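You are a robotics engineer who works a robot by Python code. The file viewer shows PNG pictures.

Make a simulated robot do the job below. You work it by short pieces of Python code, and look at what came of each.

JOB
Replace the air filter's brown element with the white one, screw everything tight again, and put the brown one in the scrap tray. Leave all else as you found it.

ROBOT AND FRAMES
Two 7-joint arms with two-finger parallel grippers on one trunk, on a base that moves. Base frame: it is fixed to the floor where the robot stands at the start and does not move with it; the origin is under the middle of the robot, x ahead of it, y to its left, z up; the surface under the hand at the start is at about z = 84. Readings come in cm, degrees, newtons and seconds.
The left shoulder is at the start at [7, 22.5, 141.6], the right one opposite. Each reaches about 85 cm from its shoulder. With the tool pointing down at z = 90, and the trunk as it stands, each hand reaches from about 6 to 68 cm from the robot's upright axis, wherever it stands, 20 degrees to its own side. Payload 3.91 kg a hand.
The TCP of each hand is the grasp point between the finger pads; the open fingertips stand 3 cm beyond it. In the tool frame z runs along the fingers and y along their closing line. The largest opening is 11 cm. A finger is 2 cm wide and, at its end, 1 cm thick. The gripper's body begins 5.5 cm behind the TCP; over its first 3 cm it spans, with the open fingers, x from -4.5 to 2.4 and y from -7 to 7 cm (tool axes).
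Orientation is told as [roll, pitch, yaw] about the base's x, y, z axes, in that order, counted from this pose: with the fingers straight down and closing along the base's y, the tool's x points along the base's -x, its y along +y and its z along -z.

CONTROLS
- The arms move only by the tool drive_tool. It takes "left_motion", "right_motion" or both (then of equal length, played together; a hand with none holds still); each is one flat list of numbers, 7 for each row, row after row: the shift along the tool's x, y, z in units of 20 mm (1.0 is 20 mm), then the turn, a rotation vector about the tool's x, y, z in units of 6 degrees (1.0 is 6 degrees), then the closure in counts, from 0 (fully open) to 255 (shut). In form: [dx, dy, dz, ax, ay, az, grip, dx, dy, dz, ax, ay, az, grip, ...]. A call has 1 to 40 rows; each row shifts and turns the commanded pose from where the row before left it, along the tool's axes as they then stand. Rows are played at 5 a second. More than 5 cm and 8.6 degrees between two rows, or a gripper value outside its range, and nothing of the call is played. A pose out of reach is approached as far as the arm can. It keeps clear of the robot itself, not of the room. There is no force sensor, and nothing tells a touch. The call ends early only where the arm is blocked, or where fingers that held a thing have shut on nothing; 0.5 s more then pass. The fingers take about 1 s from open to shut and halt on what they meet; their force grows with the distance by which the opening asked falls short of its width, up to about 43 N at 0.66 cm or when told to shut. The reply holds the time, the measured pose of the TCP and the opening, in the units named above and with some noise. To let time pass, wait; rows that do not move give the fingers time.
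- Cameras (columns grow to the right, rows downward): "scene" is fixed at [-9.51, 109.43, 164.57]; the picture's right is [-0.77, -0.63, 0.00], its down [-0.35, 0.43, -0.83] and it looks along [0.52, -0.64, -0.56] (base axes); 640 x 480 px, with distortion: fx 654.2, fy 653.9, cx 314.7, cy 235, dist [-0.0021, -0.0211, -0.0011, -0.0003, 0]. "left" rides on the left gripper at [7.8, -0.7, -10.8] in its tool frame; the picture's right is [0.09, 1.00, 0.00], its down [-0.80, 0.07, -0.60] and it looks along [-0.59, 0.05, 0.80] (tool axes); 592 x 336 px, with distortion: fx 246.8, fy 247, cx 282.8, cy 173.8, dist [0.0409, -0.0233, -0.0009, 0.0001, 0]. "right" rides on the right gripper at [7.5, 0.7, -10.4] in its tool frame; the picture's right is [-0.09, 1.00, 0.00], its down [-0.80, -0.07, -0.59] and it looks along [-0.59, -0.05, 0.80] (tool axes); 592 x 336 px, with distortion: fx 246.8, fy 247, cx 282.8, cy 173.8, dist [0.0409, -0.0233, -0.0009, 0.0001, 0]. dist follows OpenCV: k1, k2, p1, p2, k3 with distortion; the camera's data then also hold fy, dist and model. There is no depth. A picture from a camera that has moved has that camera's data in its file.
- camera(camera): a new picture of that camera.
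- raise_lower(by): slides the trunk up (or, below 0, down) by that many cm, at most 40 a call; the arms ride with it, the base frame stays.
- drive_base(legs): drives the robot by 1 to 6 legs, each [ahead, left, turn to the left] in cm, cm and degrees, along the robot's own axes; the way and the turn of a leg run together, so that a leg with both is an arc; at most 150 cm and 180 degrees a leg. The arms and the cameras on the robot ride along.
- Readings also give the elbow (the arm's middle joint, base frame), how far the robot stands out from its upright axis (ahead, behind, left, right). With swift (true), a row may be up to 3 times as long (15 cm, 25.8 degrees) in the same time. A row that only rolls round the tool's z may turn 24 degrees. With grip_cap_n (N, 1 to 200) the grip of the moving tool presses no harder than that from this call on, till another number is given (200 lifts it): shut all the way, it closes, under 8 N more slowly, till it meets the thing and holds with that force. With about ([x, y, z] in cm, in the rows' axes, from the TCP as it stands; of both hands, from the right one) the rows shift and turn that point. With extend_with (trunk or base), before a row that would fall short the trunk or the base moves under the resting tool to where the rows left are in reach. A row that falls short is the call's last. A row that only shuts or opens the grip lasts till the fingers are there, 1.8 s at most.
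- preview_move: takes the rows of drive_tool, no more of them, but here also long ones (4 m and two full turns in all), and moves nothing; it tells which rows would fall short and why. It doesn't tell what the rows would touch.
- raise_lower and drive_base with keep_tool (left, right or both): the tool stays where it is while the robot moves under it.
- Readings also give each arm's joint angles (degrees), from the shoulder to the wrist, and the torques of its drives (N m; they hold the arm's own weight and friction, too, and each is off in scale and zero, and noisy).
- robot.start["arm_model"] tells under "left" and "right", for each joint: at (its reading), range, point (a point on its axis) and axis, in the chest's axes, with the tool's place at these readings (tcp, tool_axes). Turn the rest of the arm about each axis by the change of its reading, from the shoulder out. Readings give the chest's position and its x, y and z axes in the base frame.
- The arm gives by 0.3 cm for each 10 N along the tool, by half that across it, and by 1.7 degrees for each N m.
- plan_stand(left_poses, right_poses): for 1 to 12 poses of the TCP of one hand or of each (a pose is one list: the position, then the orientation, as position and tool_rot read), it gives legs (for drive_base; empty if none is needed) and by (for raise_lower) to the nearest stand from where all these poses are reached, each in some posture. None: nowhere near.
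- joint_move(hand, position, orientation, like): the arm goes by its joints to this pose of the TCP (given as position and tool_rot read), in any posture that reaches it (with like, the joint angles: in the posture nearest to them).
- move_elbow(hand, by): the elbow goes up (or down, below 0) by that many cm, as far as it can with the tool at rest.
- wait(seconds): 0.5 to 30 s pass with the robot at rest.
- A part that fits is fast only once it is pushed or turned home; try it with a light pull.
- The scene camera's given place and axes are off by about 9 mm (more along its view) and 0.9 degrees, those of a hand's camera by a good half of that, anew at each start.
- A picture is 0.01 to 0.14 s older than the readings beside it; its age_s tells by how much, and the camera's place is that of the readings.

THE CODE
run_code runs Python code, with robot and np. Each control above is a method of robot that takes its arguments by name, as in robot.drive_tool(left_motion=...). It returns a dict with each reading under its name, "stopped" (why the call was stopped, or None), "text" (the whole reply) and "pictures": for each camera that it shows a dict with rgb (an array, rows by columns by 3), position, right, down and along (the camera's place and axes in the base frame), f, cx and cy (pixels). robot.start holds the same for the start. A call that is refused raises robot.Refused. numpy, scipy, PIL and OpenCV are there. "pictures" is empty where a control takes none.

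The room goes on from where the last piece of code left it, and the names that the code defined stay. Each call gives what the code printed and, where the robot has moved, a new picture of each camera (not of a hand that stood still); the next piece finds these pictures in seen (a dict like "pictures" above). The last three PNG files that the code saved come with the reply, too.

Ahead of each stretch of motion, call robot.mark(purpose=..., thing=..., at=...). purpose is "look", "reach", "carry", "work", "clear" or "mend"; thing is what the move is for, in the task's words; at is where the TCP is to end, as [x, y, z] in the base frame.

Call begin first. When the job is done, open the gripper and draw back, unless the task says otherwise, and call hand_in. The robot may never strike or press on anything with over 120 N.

Request:
begin()

```text
The code runs in /workdir/runs/start0.
clock: 0.0
left_position: [37.6, 48.66, 113.74]
left_tool_rot: [-0.1, 0.2, 0.0]
left_grip_width: 11.01
left_joint angles: [-8.0, 105.3, -7.1, 105.4, -71.2, 10.5, 107.3]
left_joint torques: [9.74, 11.66, 5.5, -3.11, -0.2, -0.05, -0.18]
left_elbow: [10.21, 51.33, 148.72]
right_position: [37.23, 4.89, 105.68]
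right_tool_rot: [-0.1, 0.0, 0.0]
right_grip_width: 10.98
right_joint angles: [7.3, -5.2, -43.0, 104.7, 2.9, -113.5, 40.5]
right_joint torques: [8.39, -6.5, 0.14, 9.19, -0.1, -0.02, 0.16]
right_elbow: [12.08, -18.46, 112.36]
trunk travel left (down, up): [-91.1, 2.9]
robot x, y, heading: [-0.18, -0.03, -0.1]
stands out: [42.5, 26.5, 58.6, 28.3]
chest position: [0.32, 0.39, 141.55]
chest axes: [[1.0, 0.0, -0.0027], [0.0, 1.0, -0.0024], [0.0027, 0.0024, 1.0]]
at 0 s; pictures: scene, right, left
```

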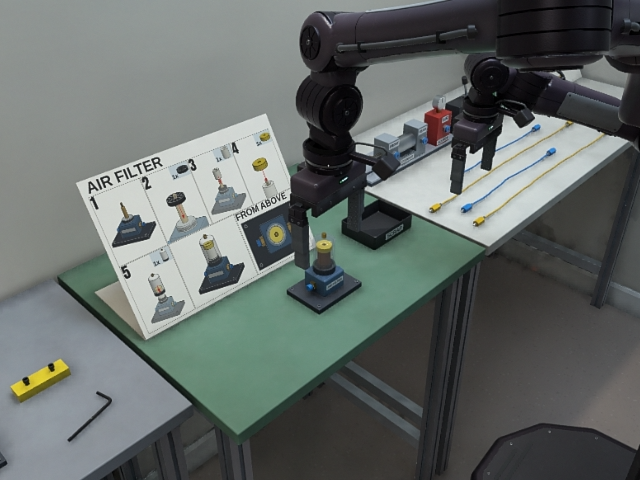

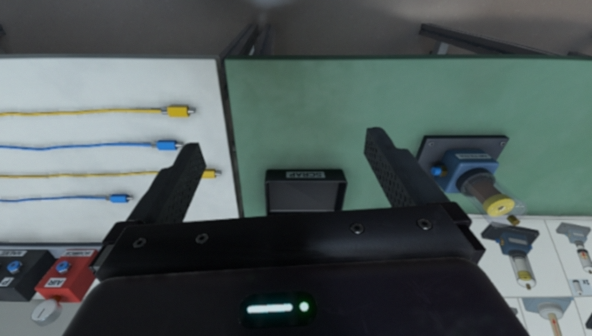

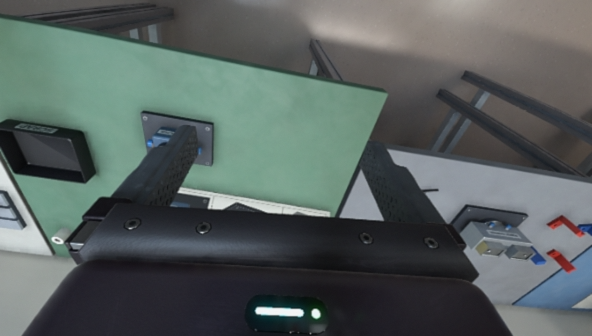

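```python
from PIL import Image
import cv2
print(robot.start.keys())
P=robot.start['pictures']
for k in P: print(k,{a:b for a,b in P[k].items() if a!='rgb'})
def crop(rgb,box,s,name):
    im=Image.fromarray(rgb).crop(box); im=im.resize((int(im.width*s),int(im.height*s)),Image.BICUBIC); im.save(name)
def avg(cam,n=8):
    ps=[robot.camera(camera=cam)['pictures'][cam] for i in range(n)]
    p=dict(ps[-1]); p['rgb']=np.mean([q['rgb'].astype(float) for q in ps],0).round().astype(np.uint8)
    for k in ['position','right','down','along']: p[k]=np.mean([q[k] for q in ps],0)
    return p
S0=avg('scene');R0=avg('right');L0=avg('left')
crop(S0['rgb'],(70,105,320,345),4.5,'a.png')
crop(S0['rgb'],(270,160,430,320),6,'b.png')
crop(R0['rgb'],(400,120,592,336),5,'c.png')
print(robot.start['arm_model'])
```

```text
dict_keys(['stopped', 'text', 'clock', 'left_position', 'left_tool_rot', 'left_grip_width', 'left_joint angles', 'left_joint torques', 'left_elbow', 'right_position', 'right_tool_rot', 'right_grip_width', 'right_joint angles', 'right_joint torques', 'right_elbow', 'trunk travel left (down, up)', 'robot x, y, heading', 'stands out', 'chest position', 'chest axes', 'pictures', 'arm_model'])
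scene {'position': array([ -9.51, 109.43, 164.57]), 'right': array([-0.7745, -0.6326,  0.    ]), 'down': array([-0.3544,  0.4339, -0.8283]), 'along': array([ 0.524 , -0.6416, -0.5602]), 'f': 654.2, 'cx': 314.7, 'cy': 235.0, 'fy': 653.9, 'dist': array([-0.0021, -0.0211, -0.0011, -0.0003,  0.    ]), 'model': 'radial', 'age_s': 0.042}
right {'position': array([ 29.84,   5.59, 116.06]), 'right': array([ 0.0875,  0.9961, -0.003 ]), 'down': array([ 0.8013, -0.0686,  0.5945]), 'along': array([ 0.5919, -0.0544, -0.8041]), 'f': 246.8, 'cx': 282.8, 'cy': 173.8, 'fy': 247.0, 'dist': array([ 0.0409, -0.0233, -0.0009,  0.0001,  0.    ]), 'model': 'radial', 'age_s': 0.052}
left {'position': array([ 29.96,  47.96, 124.45]), 'right': array([-8.89e-02,  9.96e-01, -3.00e-04]), 'down': array([0.801 , 0.0717, 0.5944]), 'along': array([ 0.592 ,  0.0526, -0.8042]), 'f': 246.8, 'cx': 282.8, 'cy': 173.8, 'fy': 247.0, 'dist': array([ 0.0409, -0.0233, -0.0009,  0.0001,  0.    ]), 'model': 'radial', 'age_s': 0.039}
{'left': {'at': [-7.95, 105.29, -7.11, 105.38, -71.2, 10.5, 107.25], 'range': [[-66.0, 170.0], [-23.0, 147.0], [-147.0, 147.0], [2.0, 144.0], [-84.0, 84.0], [-115.0, 115.0], [-172.0, 172.0]], 'point': [[6.61, 15.15, 0.07], [6.61, 22.15, 0.09], [6.93, 30.83, 2.46], [9.62, 51.14, 7.49], [36.5, 46.65, -1.07], [36.94, 47.98, -8.44], [36.96, 48.0, -13.94]], 'axis': [[0.0, -1.0, -0.0024], [0.9908, 0.0003, -0.1357], [-0.0358, -0.964, -0.2636], [-0.2525, 0.2639, -0.9309], [-0.2909, -0.9383, -0.1871], [-0.955, 0.2966, -0.0031], [-0.0044, -0.0038, 1.0]], 'slides': [False, False, False, False, False, False, False], 'tcp': [37.02, 48.05, -27.44], 'tool_axes': [[-1.0, 0.0, -0.0044], [0.0, 1.0, 0.0038], [0.0044, 0.0038, -1.0]]}, 'right': {'at': [7.25, -5.21, -42.96, 104.72, 2.88, -113.47, 40.55], 'range':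 [[-66.0, 170.0], [-23.0, 147.0], [-147.0, 147.0], [2.0, 144.0], [-84.0, 84.0], [-115.0, 115.0], [-172.0, 172.0]], 'point': [[6.61, -15.85, 0.0], [6.61, -22.85, -0.02], [7.77, -22.01, -8.9], [11.9, -18.69, -29.32], [31.37, -0.15, -19.66], [36.58, 4.31, -16.63], [36.61, 4.33, -22.13]], 'axis': [[0.0, -1.0, -0.0024], [-0.9916, 0.0003, -0.129], [0.1284, 0.0932, -0.9873], [0.6843, -0.7289, 0.0202], [0.3066, 0.2625, -0.9149], [0.6502, -0.7598, -0.0001], [0.0044, 0.0039, -1.0]], 'slides': [False, False, False, False, False, False, False], 'tcp': [36.67, 4.39, -35.63], 'tool_axes': [[-1.0, -0.0001, -0.0044], [-0.0001, 1.0, 0.0039], [0.0044, 0.0039, -1.0]]}}
at 0 s; pictures: a.png, b.png, c.png
```

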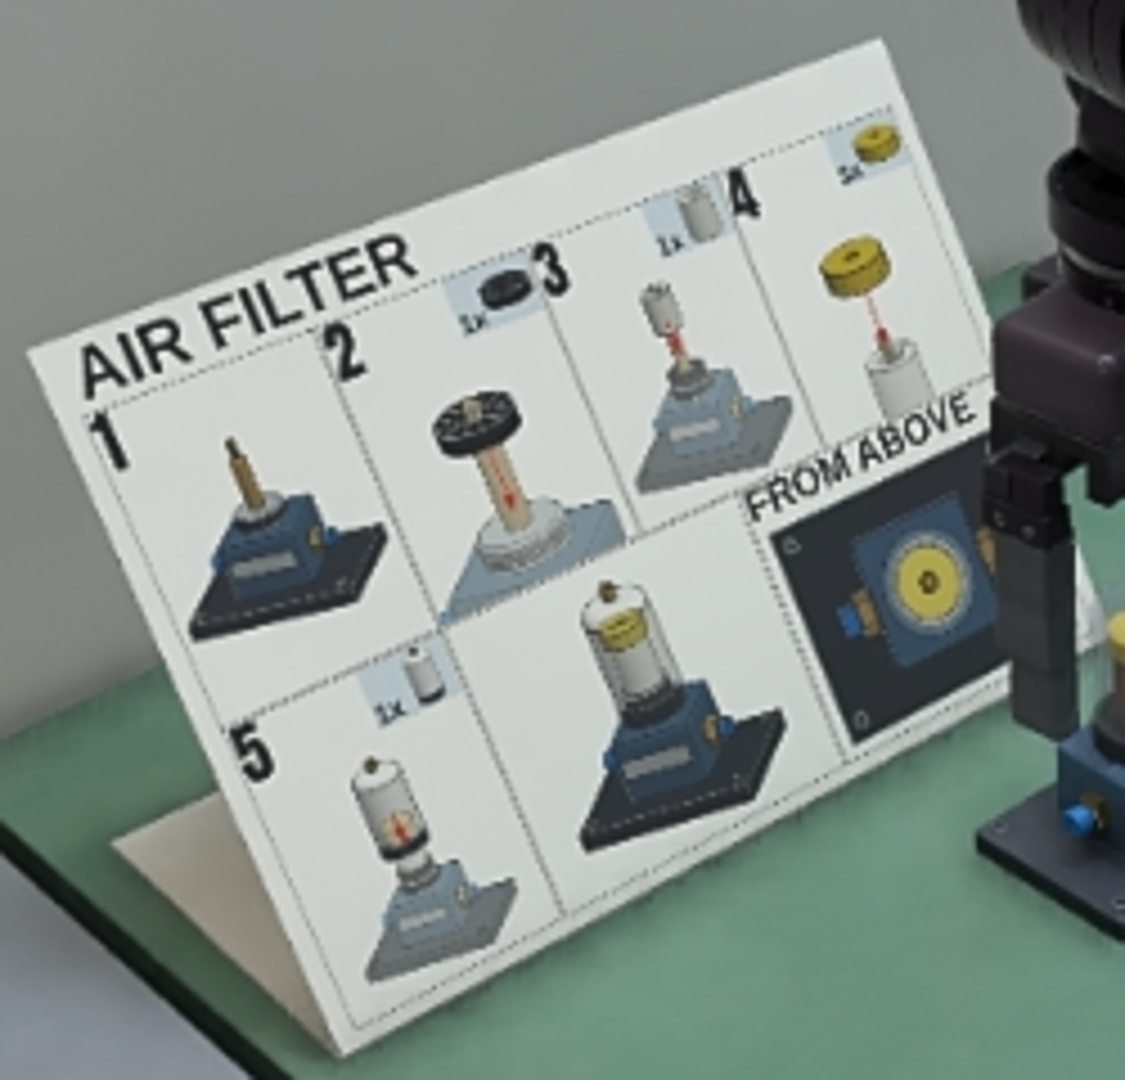

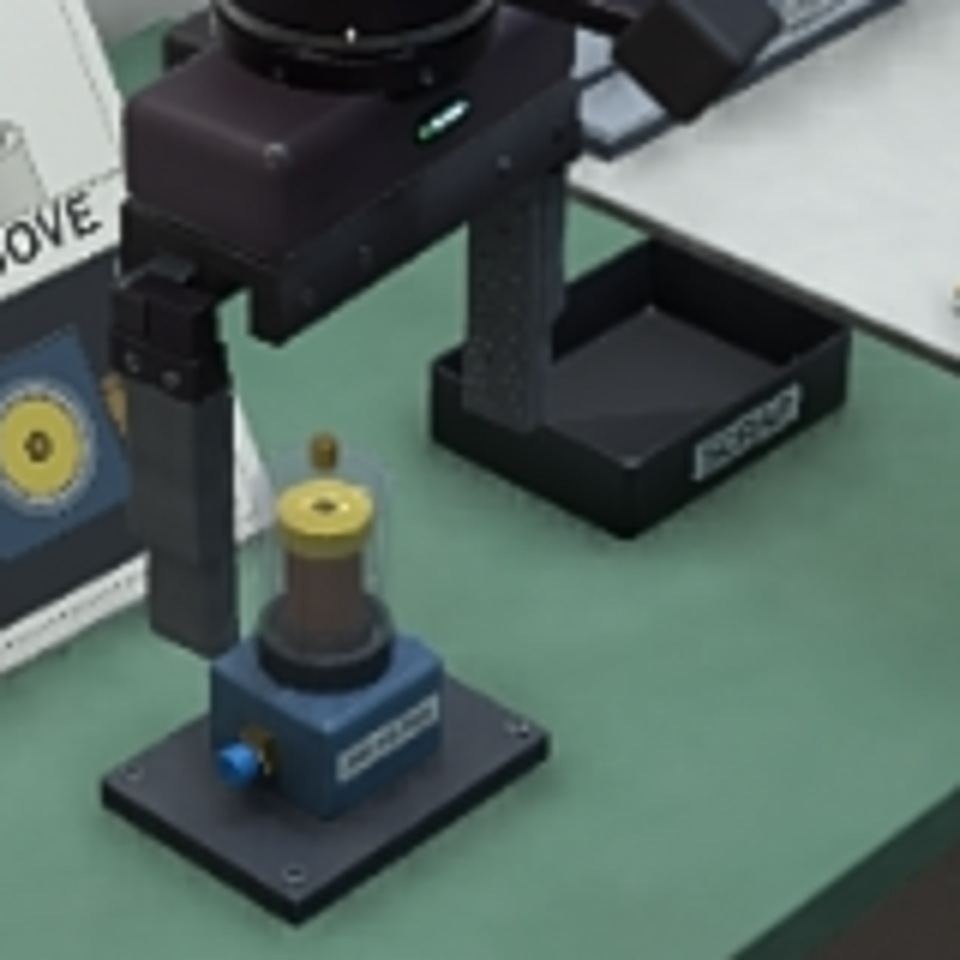

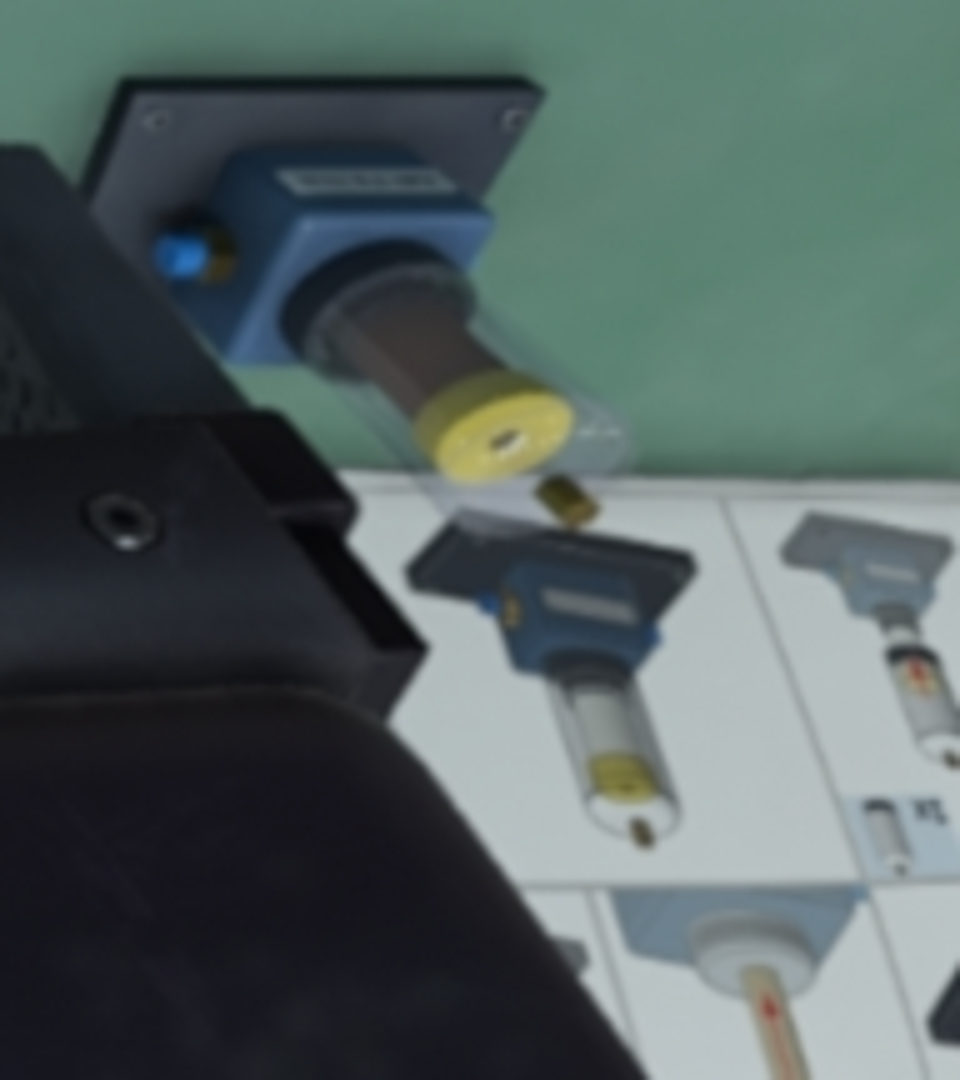

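```python
from scipy.spatial.transform import Rotation as Rot
np.set_printoptions(precision=2,suppress=True,linewidth=160)
def Kof(p): return np.array([[p['f'],0,p['cx']],[0,p['fy'],p['cy']],[0,0,1.]])
def ray(p,u,v):
    x,y=cv2.undistortPoints(np.array([[[u,v]]],float),Kof(p),np.array(p['dist'])).ravel()
    d=np.array(p['right'])*x+np.array(p['down'])*y+np.array(p['along']); return np.array(p['position'],float),d/np.linalg.norm(d)
def onz(p,u,v,z):
    o,d=ray(p,u,v); return o+d*(z-o[2])/d[2]
def proj(p,X):
    X=np.atleast_2d(X)-p['position']; M=np.array([p['right'],p['down'],p['along']]); c=X@M.T
    return cv2.projectPoints(c.reshape(-1,1,3),np.zeros(3),np.zeros(3),Kof(p),np.array(p['dist']))[0].reshape(-1,2)
def tri(*obs):
    A=np.zeros((3,3));b=np.zeros(3);rs=[]
    for p,u,v in obs:
        o,d=ray(p,u,v);M=np.eye(3)-np.outer(d,d);A+=M;b+=M@o;rs.append((o,M))
    X=np.linalg.solve(A,b);return X,[round(float(np.linalg.norm(M@(X-o))),2) for o,M in rs]
def cp(box,s,x,y): return box[0]+x/s-0.5,box[1]+y/s-0.5
sb=lambda x,y:(S0,)+cp((270,160),6,x,y); rb=lambda x,y:(R0,)+cp((400,120),5,x,y)
print('nut top',tri(sb(325,506),rb(505,440)))
print('nipple top',tri(sb(323,440),rb(580,514)))
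print('screw FL',tri(sb(293,876),rb(513,120)))
print('screw FR',tri(sb(520,727),rb(156,121)))
print('block top FL',tri(sb(330,722),rb(492,215)))
print('block top FR',tri(sb(442,660),rb(305,215)))
print('plate bottom FL',onz(*sb(297,925),84), onz(*rb(527,76),84))
for q in [(630,538),(848,400),(432,440)]: print('tray',onz(*sb(*q),84))
print('white',onz(L0,58,240,88),onz(L0,65,232,84))
crop(L0['rgb'],(0,100,230,280),5,'a.png')
crop(L0['rgb'],(40,215,90,260),16,'b.png')
crop(R0['rgb'],(220,120,420,240),5,'c.png')
for q in [(146,340),(314,248),(240,437),(487,249),(58,277)]: print(q,onz(S0,*q,84))
```

```text
nut top (array([53.33, 29.83, 94.01]), [0.03, 0.03])
nipple top (array([53.37, 29.86, 96.45]), [0.03, 0.03])
screw FL (array([50.33, 35.31, 84.22]), [0.22, 0.22])
screw FR (array([49.12, 24.97, 84.59]), [0.31, 0.31])
block top FL (array([50.98, 32.45, 88.14]), [0.02, 0.02])
block top FR (array([50.4 , 27.51, 88.11]), [0.16, 0.16])
plate bottom FL [48.64 36.96 84.  ] [49.29 35.43 84.  ]
tray [52.57 13.27 84.  ]
tray [51.38  0.77 84.  ]
tray [61.81 12.75 84.  ]
white [79.73  1.74 88.  ] [81.92 -0.33 84.  ]
(146, 340) [67.98 61.95 84.  ]
(314, 248) [62.83 21.09 84.  ]
(240, 437) [40.11 66.5  84.  ]
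(487, 249) [34.02 -1.94 84.  ]
(58, 277) [96.23 61.47 84.  ]
at 0 s; pictures: a.png, b.png, c.png
```

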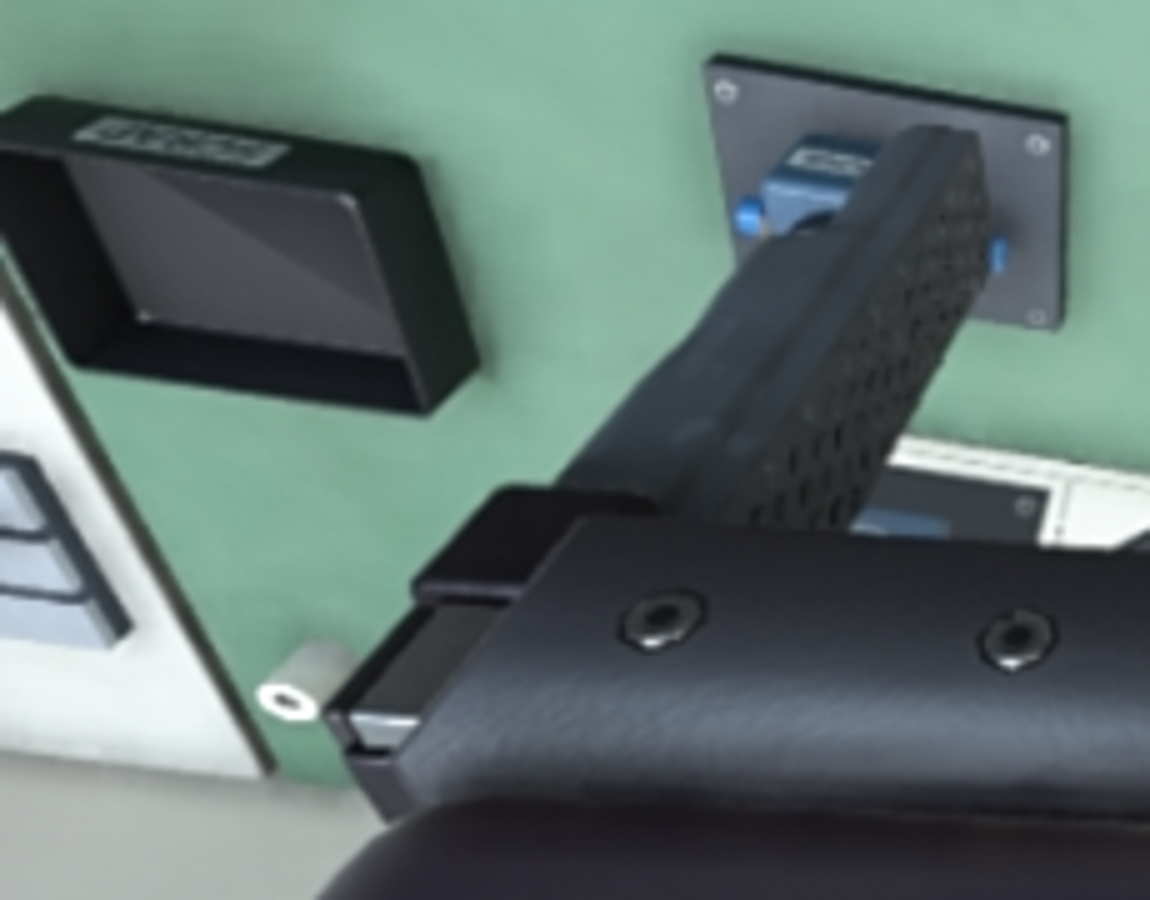

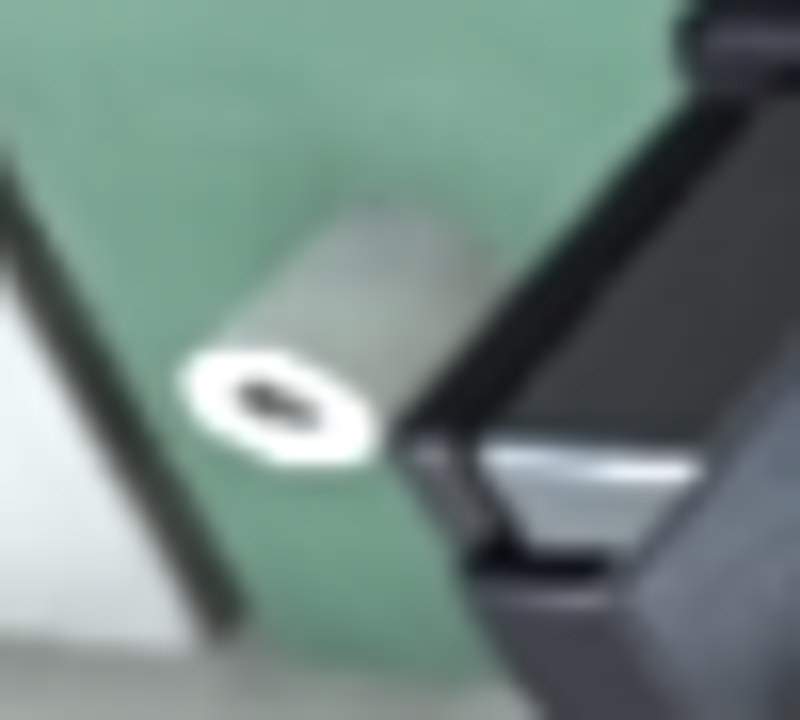

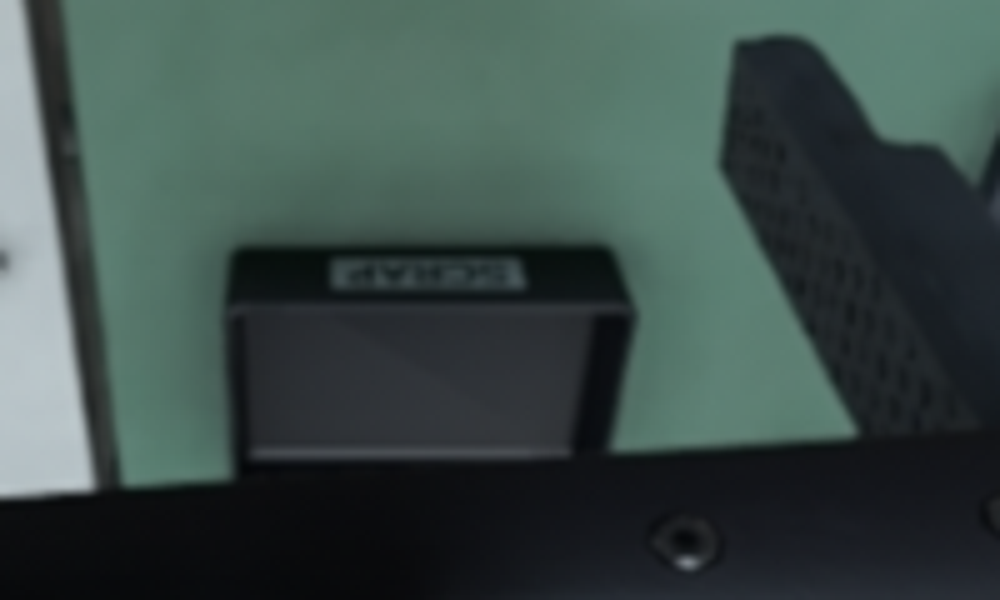

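```python
crop(S0['rgb'],(300,230,640,480),3.2,'a.png')
crop(R0['rgb'],(0,0,592,130),2.2,'b.png')
crop(L0['rgb'],(0,0,592,180),2.2,'c.png')
for z in (20,25,30,35):
    print(z,[onz(S0,*q,z)[:2] for q in [(472,474),(498,438),(541,424),(595,428),(636,450)]])
print('leg foot',onz(S0,597,307,0),onz(S0,423,479,0))
for pit in (0,-20,-30,-40):
    try:
        r=robot.plan_stand(left_poses=[[53.3,29.8,95,0,0,0],[53.3,29.8,106,0,0,0],[48,45,90,0,0,0]],right_poses=[[80.5,0.5,88,0,pit,0],[53.3,29.8,93,0,pit,40],[53.3,29.8,101,0,pit,40],[56,7,90,0,pit,10]])
        print(pit,r['text'])
    except Exception as e: print(e)
```

```text
20 [array([25.21,  3.14]), array([ 25.17, -11.49]), array([ 18.08, -23.37]), array([  5.93, -31.42]), array([ -5.23, -31.01])]
25 [array([24.01,  6.82]), array([23.98, -7.31]), array([ 17.12, -18.78]), array([  5.4 , -26.55]), array([ -5.38, -26.16])]
30 [array([22.81, 10.49]), array([22.78, -3.13]), array([ 16.17, -14.18]), array([  4.86, -21.68]), array([ -5.53, -21.3 ])]
35 [array([21.61, 14.17]), array([21.58,  1.06]), array([15.22, -9.59]), array([  4.33, -16.81]), array([ -5.68, -16.44])]
leg foot [  28.36 -109.53    0.  ] [40.23 -1.09  0.  ]
0 legs: [[7.5, 7.5, 0.0], [0.0, 0.0, 30.0]]
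by: -30.0
-20 legs: [[7.5, 7.5, 0.0], [0.0, 0.0, 30.0]]
by: -20.0
-30 legs: [[7.5, 0.0, 0.0], [0.0, 0.0, 30.0]]
by: -20.0
-40 legs: [[7.5, 7.5, 0.0], [0.0, 0.0, 15.0]]
by: -20.0
at 0 s; pictures: scene, a.png, b.png, c.png
```

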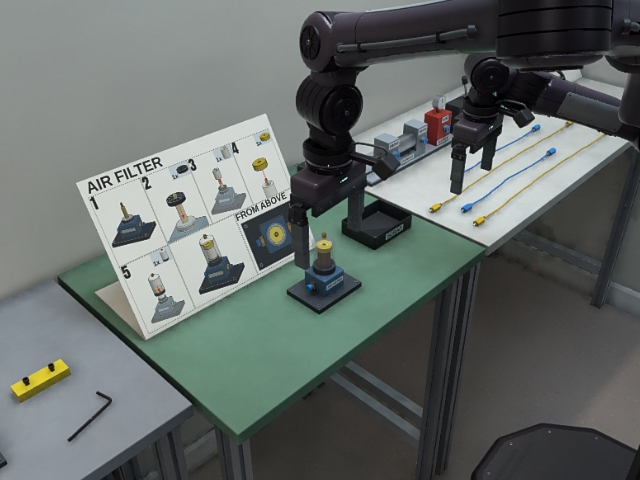

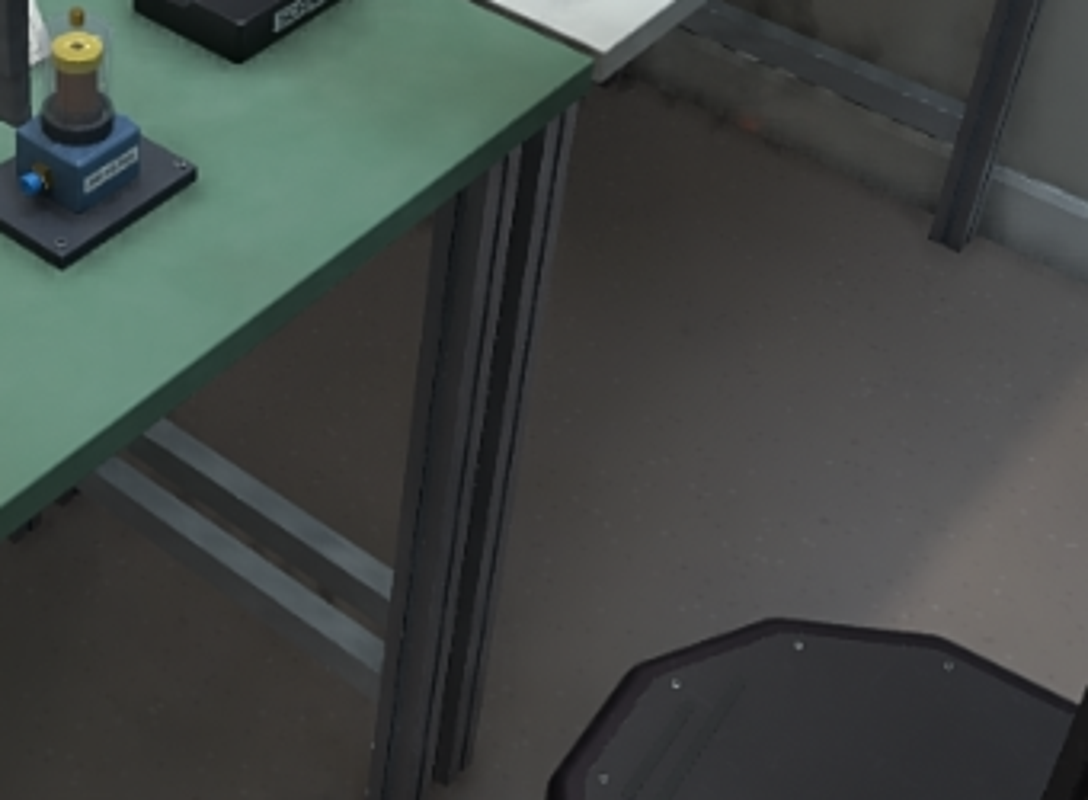

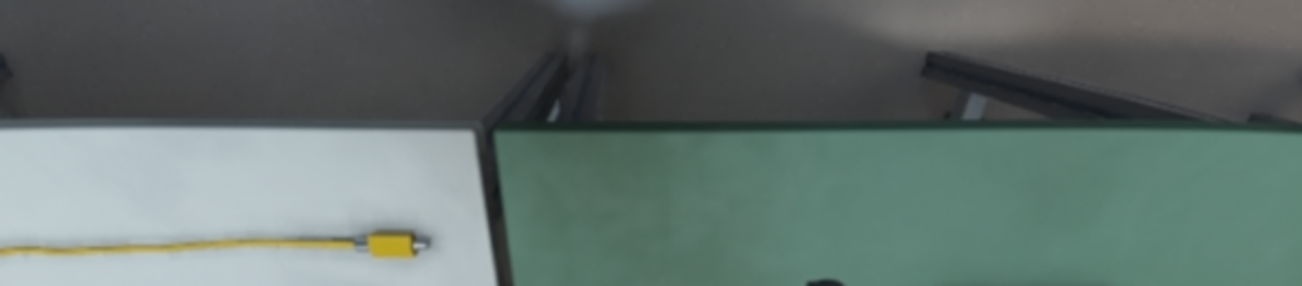

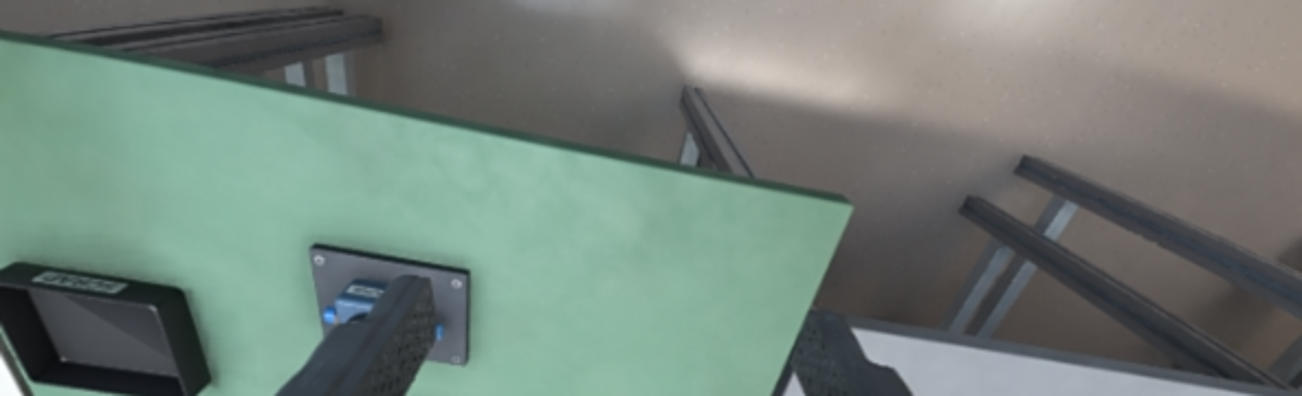

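```python
from scipy.optimize import least_squares
AM=robot.start['arm_model']
R_DOWN=np.diag([-1.,1,-1])
def Rm(rpy): return Rot.from_euler('xyz',rpy,degrees=True).as_matrix()@R_DOWN
def rpy_of(R): return Rot.from_matrix(R@R_DOWN.T).as_euler('xyz',degrees=True)
def fk(h,q):
    m=AM[h];R=np.eye(3);t=np.zeros(3);pts=[]
    for i in range(7):
        p=np.array(m['point'][i]);a=np.array(m['axis'][i]);a=a/np.linalg.norm(a)
        pts.append(R@p+t)
        Ri=cv2.Rodrigues(a*np.radians(q[i]-m['at'][i]))[0]
        t=t+R@(p-Ri@p);R=R@Ri
    return R@np.array(m['tcp'])+t,R@np.array(m['tool_axes']).T,pts
def ik(h,stand,pos,rpy,q0=None):
    x,y,hd,zc=stand;Rz=Rot.from_euler('z',hd,degrees=True).as_matrix();c=np.array([x,y,zc])
    p=Rz.T@(np.array(pos)-c);R=Rz.T@Rm(rpy)
    rg=np.array(AM[h]['range']);mid=rg.mean(1);hw=(rg[:,1]-rg[:,0])/2
    def f(q):
        P_,R_,_=fk(h,q)
        return np.r_[P_-p,20*cv2.Rodrigues(R_@R.T)[0].ravel(),0.1*((q-mid)/hw)**3]
    q0=np.clip(AM[h]['at'] if q0 is None else q0,rg[:,0]+1,rg[:,1]-1)
    s=least_squares(f,q0,bounds=(rg[:,0],rg[:,1]),max_nfev=60)
    return s.x,np.linalg.norm(s.fun[:6]),Rz@fk(h,s.x)[2][3]+c
for stand in [(9,12,15,121.5),(9,12,25,121.5),(9,10,20,117),(9,12,25,126)]:
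    print(stand)
    for h,pos,rpy in [('left',[53.3,29.8,96],[0,0,0]),('left',[50,46,90],[0,0,0]),('right',[81,0.5,88],[0,0,0]),('right',[81,0.5,88],[0,-20,10]),('right',[53.3,29.8,93],[0,0,50]),('right',[53.3,29.8,93],[0,-20,50]),('right',[53.3,29.8,102],[0,-20,50]),('right',[56,7,89],[0,-20,10]),('right',[42,12,106],[0,-20,50])]:
        q,e,el=ik(h,stand,pos,rpy);print('  ',h,pos,rpy,q.round(0),round(e,2),el.round(0))
```

```text
(9, 12, 15, 121.5)
   left [53.3, 29.8, 96] [0, 0, 0] [-66. 147.  63. 109. -60.  13. 151.] 4.83 [ 29.  56. 131.]
   left [50, 46, 90] [0, 0, 0] [-64. 144.  42. 101. -55.  15. 136.] 0.0 [ 28.  57. 132.]
   right [81, 0.5, 88] [0, 0, 0] [ 50.   5.   5.  47.  -2. -98.  10.] 0.0 [ 45.  -5. 104.]
   right [81, 0.5, 88] [0, -20, 10] [ 35.   2.   5.  71.  16. -86. -16.] 0.0 [40. -5. 98.]
   right [53.3, 29.8, 93] [0, 0, 50] [  25.  -16.  -31.   88.    0. -115.   -0.] 1.22 [32.  4. 96.]
   right [53.3, 29.8, 93] [0, -20, 50] [  20.   -6.  -42.  102.   28. -102.  -18.] 0.0 [31. -1. 94.]
   right [53.3, 29.8, 102] [0, -20, 50] [  28.  -10.  -39.  105.   19. -115.  -11.] 0.0 [34.  2. 97.]
   right [56, 7, 89] [0, -20, 10] [  -0.   16.  -24.  124.   25. -100.    8.] 0.0 [ 25. -15.  92.]
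   right [42, 12, 106] [0, -20, 50] [  -3.   -1.  -28.  144.    0. -115.   -7.] 6.59 [21. -7. 91.]
(9, 12, 25, 121.5)
   left [53.3, 29.8, 96] [0, 0, 0] [-66. 147.  64. 113. -50.  11. 147.] 9.74 [ 21.  59. 132.]
   left [50, 46, 90] [0, 0, 0] [-66. 147.  48. 101. -51.  13. 132.] 3.84 [ 21.  59. 131.]
   right [81, 0.5, 88] [0, 0, 0] [  40.   13.   10.   62.   14. -104.   -4.] 0.0 [ 46.  -4. 100.]
   right [81, 0.5, 88] [0, -20, 10] [ 27.   7.  15.  81.  16. -89. -18.] 0.0 [40. -3. 96.]
   right [53.3, 29.8, 93] [0, 0, 50] [  19.   -9.  -25.  100.    0. -115.    1.] 2.35 [32.  4. 94.]
   right [53.3, 29.8, 93] [0, -20, 50] [  16.    2.  -36.  111.   28. -105.  -15.] 0.0 [34. -1. 93.]
   right [53.3, 29.8, 102] [0, -20, 50] [  19.   -9.  -25.  116.    0. -115.    2.] 0.8 [33.  4. 94.]
   right [56, 7, 89] [0, -20, 10] [-12.  18. -11. 131.  25. -99.   8.] 0.0 [ 25. -15.  93.]
   right [42, 12, 106] [0, -20, 50] [  -5.   -0.  -20.  144.    0. -115.   -6.] 9.6 [24. -5. 91.]
(9, 10, 20, 117)
   left [53.3, 29.8, 96] [0, 0, 0] [-66. 147.  70. 107. -65.  16. 147.] 5.67 [ 25.  55. 127.]
   left [50, 46, 90] [0, 0, 0] [-63. 147.  50.  96. -63.  20. 130.] 0.0 [ 25.  55. 128.]
   right [81, 0.5, 88] [0, 0, 0] [  48.    9.    3.   58.   11. -107.    1.] 0.0 [47. -5. 99.]
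   right [81, 0.5, 88] [0, -20, 10] [ 35.   6.   3.  78.  26. -94. -21.] 0.0 [42. -6. 94.]
   right [53.3, 29.8, 93] [0, 0, 50] [  26.  -15.  -29.   94.    0. -115.    2.] 3.59 [33.  4. 92.]
   right [53.3, 29.8, 93] [0, -20, 50] [  26.   -5.  -41.  105.   29. -110.  -14.] 0.0 [35. -1. 91.]
   right [53.3, 29.8, 102] [0, -20, 50] [  27.  -15.  -29.  109.    0. -115.    3.] 1.91 [34.  4. 92.]
   right [56, 7, 89] [0, -20, 10] [   1.   15.  -18.  129.   15. -108.   17.] 0.0 [ 28. -15.  88.]
   right [42, 12, 106] [0, -20, 50] [   3.   -2.  -28.  144.   -0. -115.   -2.] 9.69 [25. -6. 87.]
(9, 12, 25, 126)
   left [53.3, 29.8, 96] [0, 0, 0] [-66. 147.  57. 114. -43.   8. 146.] 10.94 [ 21.  59. 136.]
   left [50, 46, 90] [0, 0, 0] [-66. 147.  41. 103. -41.  10. 132.] 5.6 [ 21.  59. 135.]
   right [81, 0.5, 88] [0, 0, 0] [ 38.  12.  14.  58.   3. -98.   4.] 0.0 [ 45.  -4. 104.]
   right [81, 0.5, 88] [0, -20, 10] [ 25.   6.  18.  77.   9. -83. -13.] 0.0 [ 39.  -3. 100.]
   right [53.3, 29.8, 93] [0, 0, 50] [  18.   -8.  -25.   95.    1. -115.    0.] 0.02 [32.  4. 99.]
   right [53.3, 29.8, 93] [0, -20, 50] [ 10.   0. -33. 108.  22. -97. -13.] 0.0 [30. -2. 97.]
   right [53.3, 29.8, 102] [0, -20, 50] [  21.    1.  -35.  113.   25. -112.  -11.] 0.0 [35. -0. 99.]
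   right [56, 7, 89] [0, -20, 10] [-14.  17. -15. 126.  37. -92.  -1.] 0.0 [ 24. -16.  98.]
   right [42, 12, 106] [0, -20, 50] [  -9.    3.  -20.  144.    3. -115.   -7.] 6.83 [22. -8. 96.]
at 0 s; pictures: none, as the robot has not moved
```

```python
def marg(h,q):
    rg=np.array(AM[h]['range']);return np.minimum(q-rg[:,0],rg[:,1]-q)[:6].min()
seedsL=[AM['left']['at'],[0,60,0,105,-60,50,60],[0,20,0,105,-20,90,0],[0,20,0,105,-20,-90,0]]
import time;t0=time.time()
for stand in [(8,8,0,130),(8,10,10,130),(8,12,10,128),(8,8,15,132)]:
    print(stand)
    for pos in ([53.3,29.8,96],[53.3,29.8,106],[48,46,90]):
        for s in seedsL:
            q,e,el=ik('left',stand,pos,[0,0,0],s)
            if e<0.3: print('   L',pos,q.round(0),el.round(0))
    for h,pos,rpy in [('right',[81,0.5,88],[0,-25,10]),('right',[53.3,29.8,93],[0,-25,50]),('right',[53.3,29.8,101],[0,-25,50]),('right',[56,7,89],[0,-25,20])]:
        q,e,el=ik(h,stand,pos,rpy);print('  ',h,pos,rpy,q.round(0),round(e,2),el.round(0))
print(time.time()-t0)
```

```text
(8, 8, 0, 130)
   L [53.3, 29.8, 96] [-66. 142.  41. 106. -53.  10. 154.] [ 38.  47. 139.]
   L [53.3, 29.8, 96] [  98.   47. -115.  104.  -70.    1.  146.] [ 36.  51. 132.]
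   L [53.3, 29.8, 106] [-51. 140.  43. 111. -61.  20. 154.] [ 34.  48. 144.]
   L [53.3, 29.8, 106] [ 119.   45. -123.  109.  -72.   15.  150.] [ 35.  50. 140.]
   L [48, 46, 90] [ 70.  74. -93. 101. -70.  -9. 116.] [ 24.  58. 127.]
   L [48, 46, 90] [ 74.  74. -98. 101. -68.  -9. 116.] [ 25.  58. 127.]
   L [48, 46, 90] [  -1.    3.   21.  107.   11. -108.  -32.] [ 16.  33. 100.]
   right [81, 0.5, 88] [0, -25, 10] [ 55.  -5. -23.  25. -18. -52.  28.] 0.0 [ 40. -11. 114.]
   right [53.3, 29.8, 93] [0, -25, 50] [ 24. -17. -45.  74. -28. -76.  28.] 0.0 [ 28.  -5. 105.]
   right [53.3, 29.8, 101] [0, -25, 50] [ 22. -23. -42.  82. -12. -89.   9.] 0.06 [ 26.  -2. 105.]
   right [56, 7, 89] [0, -25, 20] [  7.   6. -33. 100. -13. -78.  28.] 0.0 [ 20. -17. 100.]
(8, 10, 10, 130)
   L [53.3, 29.8, 96] [  98.   27. -115.   94.  -68.    6.  146.] [ 36.  50. 133.]
   L [53.3, 29.8, 96] [  14.   -3.  -14.  101.    0. -115.    4.] [ 20.  32. 101.]
   L [53.3, 29.8, 106] [ 116.   27. -120.  100.  -69.   20.  151.] [ 33.  49. 141.]
   L [48, 46, 90] [-66. 145.  23. 100. -35.  11. 139.] [ 31.  53. 139.]
   L [48, 46, 90] [  81.   55. -104.   95.  -69.   -7.  120.] [ 25.  59. 127.]
   L [48, 46, 90] [   5.    6.    1.  101.   21. -108.  -32.] [ 15.  37. 101.]
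   right [81, 0.5, 88] [0, -25, 10] [ 37.   2.  -4.  53.  -7. -65.   9.] 0.0 [ 38.  -9. 107.]
   right [53.3, 29.8, 93] [0, -25, 50] [ 23.  -6. -37.  85. -48. -78.  48.] 0.0 [ 30.  -5. 103.]
   right [53.3, 29.8, 101] [0, -25, 50] [ 19. -13. -42.  95.  20. -93. -15.] 0.0 [ 28.  -1. 103.]
   right [56, 7, 89] [0, -25, 20] [ -4.   9. -19. 110.  -9. -78.  21.] 0.0 [ 19. -15. 100.]
(8, 12, 10, 128)
   L [53.3, 29.8, 96] [ 101.   24. -116.   95.  -68.    8.  150.] [ 36.  50. 133.]
   L [53.3, 29.8, 106] [ 118.   24. -119.  100.  -69.   23.  154.] [ 34.  50. 141.]
   L [48, 46, 90] [-66. 142.  30. 103. -43.  10. 139.] [ 30.  56. 136.]
   L [48, 46, 90] [  87.   53. -108.   99.  -70.   -5.  125.] [ 26.  61. 126.]
   L [48, 46, 90] [   5.    7.   -1.  105.   19. -111.  -27.] [15. 39. 99.]
   right [81, 0.5, 88] [0, -25, 10] [ 38.  10.  -8.  55. -27. -65.  30.] 0.0 [ 39. -10. 106.]
   right [53.3, 29.8, 93] [0, -25, 50] [ 13.  -9. -33.  94. -24. -85.  18.] 0.0 [ 26.  -2. 100.]
   right [53.3, 29.8, 101] [0, -25, 50] [ 21. -11. -44.  99.  31. -98. -24.] 0.0 [ 29.  -0. 101.]
   right [56, 7, 89] [0, -25, 20] [ -6.   6. -13. 114. -19. -81.  24.] 0.0 [ 18. -12.  98.]
(8, 8, 15, 132)
   L [53.3, 29.8, 96] [  94.   22. -114.   87.  -68.    5.  140.] [ 34.  48. 133.]
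   L [53.3, 29.8, 96] [  18.    0.  -24.   94.   21. -112.  -12.] [ 20.  33. 104.]
   L [53.3, 29.8, 106] [ 111.   22. -119.   94.  -68.   18.  146.] [ 32.  47. 142.]
   L [48, 46, 90] [  79.   47. -105.   86.  -67.   -6.  114.] [ 24.  57. 128.]
   L [48, 46, 90] [   9.    4.   -0.   94.   17. -104.  -32.] [ 15.  35. 103.]
   right [81, 0.5, 88] [0, -25, 10] [ 34.   8.  -6.  55. -15. -63.  22.] 0.0 [ 39. -12. 108.]
   right [53.3, 29.8, 93] [0, -25, 50] [ 17.  -5. -37.  87. -23. -78.  27.] 0.0 [ 29.  -6. 104.]
   right [53.3, 29.8, 101] [0, -25, 50] [ 17. -11. -37.  95.   5. -91.  -1.] 0.0 [ 28.  -3. 105.]
   right [56, 7, 89] [0, -25, 20] [ -6.  13. -20. 109. -10. -75.  29.] 0.0 [ 21. -19. 103.]
5.130983352661133
at 0 s; pictures: none, as the robot has not moved
```

```python
def read(h,n=10):
    rs=[robot.camera(camera=h) for i in range(n)]
    p=np.array([r[h+'_position'] for r in rs]);R=Rot.from_matrix([Rm(r[h+'_tool_rot']) for r in rs]).mean().as_matrix()
    return p.mean(0),R
def rows_from(p,R,poses):
    out=[]
    for (q,Q,g) in poses:
        out+=list(R.T@(q-p)/2)+list(Rot.from_matrix(R.T@Q).as_rotvec(degrees=True)/6)+[float(g)];p,R=q,Q
    return [float(x) for x in out]
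r=robot.camera(camera='left');print(r['text'])
for stand in [(8,5,5,132),(8,5,10,133),(9,7,5,131),(9,4,10,135)]:
    x,y,hd,zc=stand;Rz=Rot.from_euler('z',hd,degrees=True).as_matrix()
    T=lambda pos,rpy:(Rz.T@(np.array(pos)-[x,y,zc])+[0,0,141.55],Rz.T@Rm(rpy),0)
    print(stand)
    for h,L in [('left',[([53.3,29.8,106],[0,0,0]),([53.3,29.8,95],[0,0,0]),([53.3,29.8,106],[0,0,0]),([50,46,100],[0,0,0]),([50,46,90],[0,0,0])]),
                ('right',[([53.3,29.8,101],[0,-25,50]),([53.3,29.8,92],[0,-25,50]),([53.3,29.8,101],[0,-25,50]),([56,7,89],[0,-25,20]),([81,0.5,94],[0,-25,10]),([81,0.5,88],[0,-25,10])])]:
        p=np.array(robot.start[h+'_position']);R=Rm(robot.start[h+'_tool_rot'])
        print('  ',h,robot.preview_move(**{h+'_motion':rows_from(p,R,[T(*a) for a in L])})['text'])
```

```text
taken
(8, 5, 5, 132)
   left left hand would fall short: row 2 (row 2: joint 1, 2 at its end (1 is at the shoulder); short by 2.6 cm and 0.0 degrees; another posture of the arm reaches the last pose; with extend_with the robot looks for a place from which the rows are in reach)
   right right hand would fall short: row 1, 2, 3, 4 (row 1: the arm would meet the robot's body; short by 16.2 cm and 43.0 degrees; another posture of the arm reaches the last pose; with extend_with the robot looks for a place from which the rows are in reach)
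(8, 5, 10, 133)
   left left hand would fall short: row 1, 2, 3, 5 (row 1: joint 1, 2 at its end (1 is at the shoulder); short by 0.4 cm and 0.0 degrees; another posture of the arm reaches the last pose; with extend_with the robot looks for a place from which the rows are in reach)
   right right hand would fall short: row 1, 2, 3, 4 (row 1: the arm would meet the robot's body; short by 11.3 cm and 31.0 degrees; another posture of the arm reaches the last pose; with extend_with the robot looks for a place from which the rows are in reach)
(9, 7, 5, 131)
   left left hand would fall short: row 2 (row 2: joint 1, 2 at its end (1 is at the shoulder); short by 2.5 cm and 0.0 degrees; another posture of the arm reaches the last pose; with extend_with the robot looks for a place from which the rows are in reach)
   right right hand would fall short: row 1, 2, 3, 4 (row 1: the arm would meet the robot's body; short by 12.4 cm and 36.0 degrees; another posture of the arm reaches the last pose; with extend_with the robot looks for a place from which the rows are in reach)
(9, 4, 10, 135)
   left left hand would fall short: row 2, 3, 5 (row 2: joint 1, 2 at its end (1 is at the shoulder); short by 9.8 cm and 0.0 degrees; another posture of the arm reaches the last pose; with extend_with the robot looks for a place from which the rows are in reach)
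   right right hand would fall short: row 1, 2, 3, 4 (row 1: the arm would meet the robot's body; short by 10.7 cm and 29.0 degrees; another posture of the arm reaches the last pose; with extend_with the robot looks for a place from which the rows are in reach)
at 0 s; pictures: scene
```

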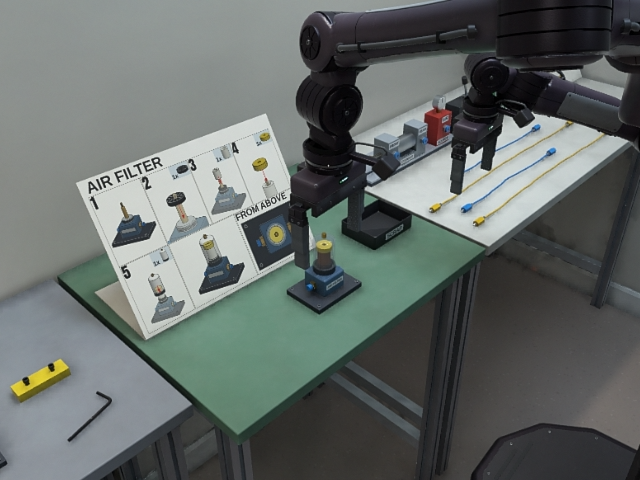

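```python
for stand in [(8,8,10,130),(8,10,15,130),(8,8,15,132)]:
    x,y,hd,zc=stand;Rz=Rot.from_euler('z',hd,degrees=True).as_matrix()
    T=lambda pos,rpy:(Rz.T@(np.array(pos)-[x,y,zc])+[0,0,141.55],Rz.T@Rm(rpy),0)
    print(stand)
    for pit,yaw in [(-25,50),(-25,20),(-15,20),(0,20)]:
        h='right';L=[([52,10,98],[0,pit,hd]),([53.3,29.8,100],[0,pit,yaw]),([53.3,29.8,92],[0,pit,yaw]),([53.3,29.8,100],[0,pit,yaw]),([56,7,90],[0,pit,15]),([81,0.5,94],[0,pit,10]),([81,0.5,88],[0,pit,10]),([81,0.5,94],[0,pit,10]),([58,10,98],[0,pit,hd]),([53.3,29.8,100],[0,pit,yaw]),([53.3,29.8,92],[0,pit,yaw])]
        p=np.array(robot.start[h+'_position']);R=Rm(robot.start[h+'_tool_rot'])
        print('  ',pit,yaw,robot.preview_move(**{h+'_motion':rows_from(p,R,[T(*a) for a in L])})['text'])
# board top corners
print(tri((S0,146,340),(L0,331,211)))
for u,v in [(77,183),(266,113)]:
    print([onz(S0,u,v,z).round(1) for z in (104,106,108,110)])
print(proj(S0,[[80.5,0.5,88]]))
```

```text
(8, 8, 10, 130)
   -25 50 right hand would fall short: row 2, 3, 4, 5, 10, 11 (row 2: the arm would meet the robot's body; short by 4.9 cm and 10.0 degrees; another posture of the arm reaches the last pose; with extend_with the robot looks for a place from which the rows are in reach)
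   -25 20 every row is in reach
   -15 20 right hand would fall short: row 2, 3, 4, 5, 9, 10, 11 (row 2: the arm would meet the robot's body; short by 5.1 cm and 2.0 degrees; another posture of the arm reaches the last pose; with extend_with the robot looks for a place from which the rows are in reach)
   0 20 right hand would fall short: row 1, 2, 3, 4, 5, 6, 7, 8, 9, 10, 11 (row 1: joint 6 at its end (1 is at the shoulder); short by 9.2 cm and 0.0 degrees; another posture of the arm reaches the last pose; with extend_with the robot looks for a place from which the rows are in reach)
(8, 10, 15, 130)
   -25 50 right hand would fall short: row 2, 3, 4, 10, 11 (row 2: the arm would meet the robot's body; short by 2.0 cm and 3.0 degrees; another posture of the arm reaches the last pose; with extend_with the robot looks for a place from which the rows are in reach)
   -25 20 every row is in reach
   -15 20 right hand would fall short: row 1, 2, 9, 10 (row 1: the arm would meet the robot's body; short by 1.9 cm and 2.0 degrees; another posture of the arm reaches the last pose; with extend_with the robot looks for a place from which the rows are in reach)
   0 20 right hand would fall short: row 1, 2, 3, 4, 5, 6, 7, 8, 9, 10, 11 (row 1: joint 6 at its end (1 is at the shoulder); short by 13.1 cm and 0.0 degrees; another posture of the arm reaches the last pose; with extend_with the robot looks for a place from which the rows are in reach)
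(8, 8, 15, 132)
   -25 50 right hand would fall short: row 2, 3, 4 (row 2: the arm would meet the robot's body; short by 2.0 cm and 3.0 degrees; another posture of the arm reaches the last pose; with extend_with the robot looks for a place from which the rows are in reach)
   -25 20 every row is in reach
   -15 20 right hand would fall short: row 2, 3, 4, 9, 10, 11 (row 2: the arm would meet the robot's body; short by 2.5 cm and 1.0 degrees; another posture of the arm reaches the last pose; with extend_with the robot looks for a place from which the rows are in reach)
   0 20 right hand would fall short: row 1, 2, 3, 4, 5, 6, 7, 8, 9, 10, 11 (row 1: joint 6 at its end (1 is at the shoulder); short by 8.8 cm and 0.0 degrees; another posture of the arm reaches the last pose; with extend_with the robot looks for a place from which the rows are in reach)
(array([67.96, 62.16, 84.7 ]), [0.47, 0.47])
[array([ 92.6,  54.8, 104. ]), array([ 89.2,  56.6, 106. ]), array([ 85.9,  58.4, 108. ]), array([ 82.5,  60.2, 110. ])]
[array([ 87.2,   8.6, 104. ]), array([ 84. ,  11.9, 106. ]), array([ 80.8,  15.3, 108. ]), array([ 77.6,  18.6, 110. ])]
[[311.41 170.63]]
at 0 s; pictures: scene
```

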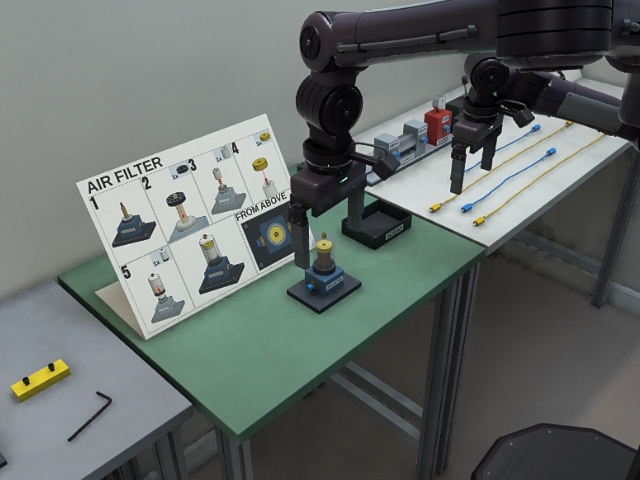

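```python
print(onz(R0,591/2.2,54/2.2,0),onz(R0,556/2.2,54/2.2,0),onz(L0,382/2.2,18/2.2,0),onz(L0,382/2.2,38/2.2,0),onz(L0,340/2.2,8/2.2,0))
for stand in [(7,10,13,130)]:
    x,y,hd,zc=stand;Rz=Rot.from_euler('z',hd,degrees=True).as_matrix()
    T=lambda pos,rpy:(Rz.T@(np.array(pos)-[x,y,zc])+[0,0,141.55],Rz.T@Rm(rpy),0)
    for pit,yaw in [(-25,20),(-30,20),(-30,30)]:
        h='right';L=[([52,6,99],[0,pit,yaw]),([53.3,31,101],[0,pit,yaw]),([53.3,29.8,92],[0,pit,yaw]),([53.3,29.8,101],[0,pit,yaw]),([56,7,89],[0,pit,0]),([83,0.5,94],[0,pit,5]),([84,-1,88],[0,pit,5]),([81,0.5,94],[0,pit,10]),([58,10,98],[0,pit,hd]),([53.3,29.8,101],[0,pit,yaw]),([53.3,29.8,92],[0,pit,yaw])]
        p=np.array(robot.start[h+'_position']);R=Rm(robot.start[h+'_tool_rot'])
        print('  ',pit,yaw,robot.preview_move(**{h+'_motion':rows_from(p,R,[T(*a) for a in L])})['text'])
    for pos,yaw in [([53.3,29.8,107],-90),([53.3,29.8,95],-290),([50,46,90],0)]:
        print(ik('left',stand,pos,[0,0,yaw],[105,25,-118,97,-68,15,146+yaw]))
```

```text
[40.77 -1.42  0.  ] [40.23 -7.77  0.  ] [40.71  3.44  0.  ] [43.94  2.88  0.  ] [39.87 -4.07  0.  ]
   -25 20 every row is in reach
   -30 20 every row is in reach
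   -30 30 every row is in reach
(array([ 118.55,   19.6 , -123.27,   95.05,  -64.76,   24.88,   60.08]), np.float64(0.0002880093231910041), array([ 31.71,  47.11, 142.98]))
(array([ 101.57,   18.25, -123.86,   88.8 ,  -59.94,   11.77, -142.66]), np.float64(0.0003376901677520002), array([ 34.6 ,  47.11, 134.91]))
(array([  88.64,   43.15, -114.74,   86.09,  -64.34,    0.91,  120.31]), np.float64(9.87270651273707e-05), array([ 26.66,  56.97, 128.81]))
at 0 s; pictures: scene
```

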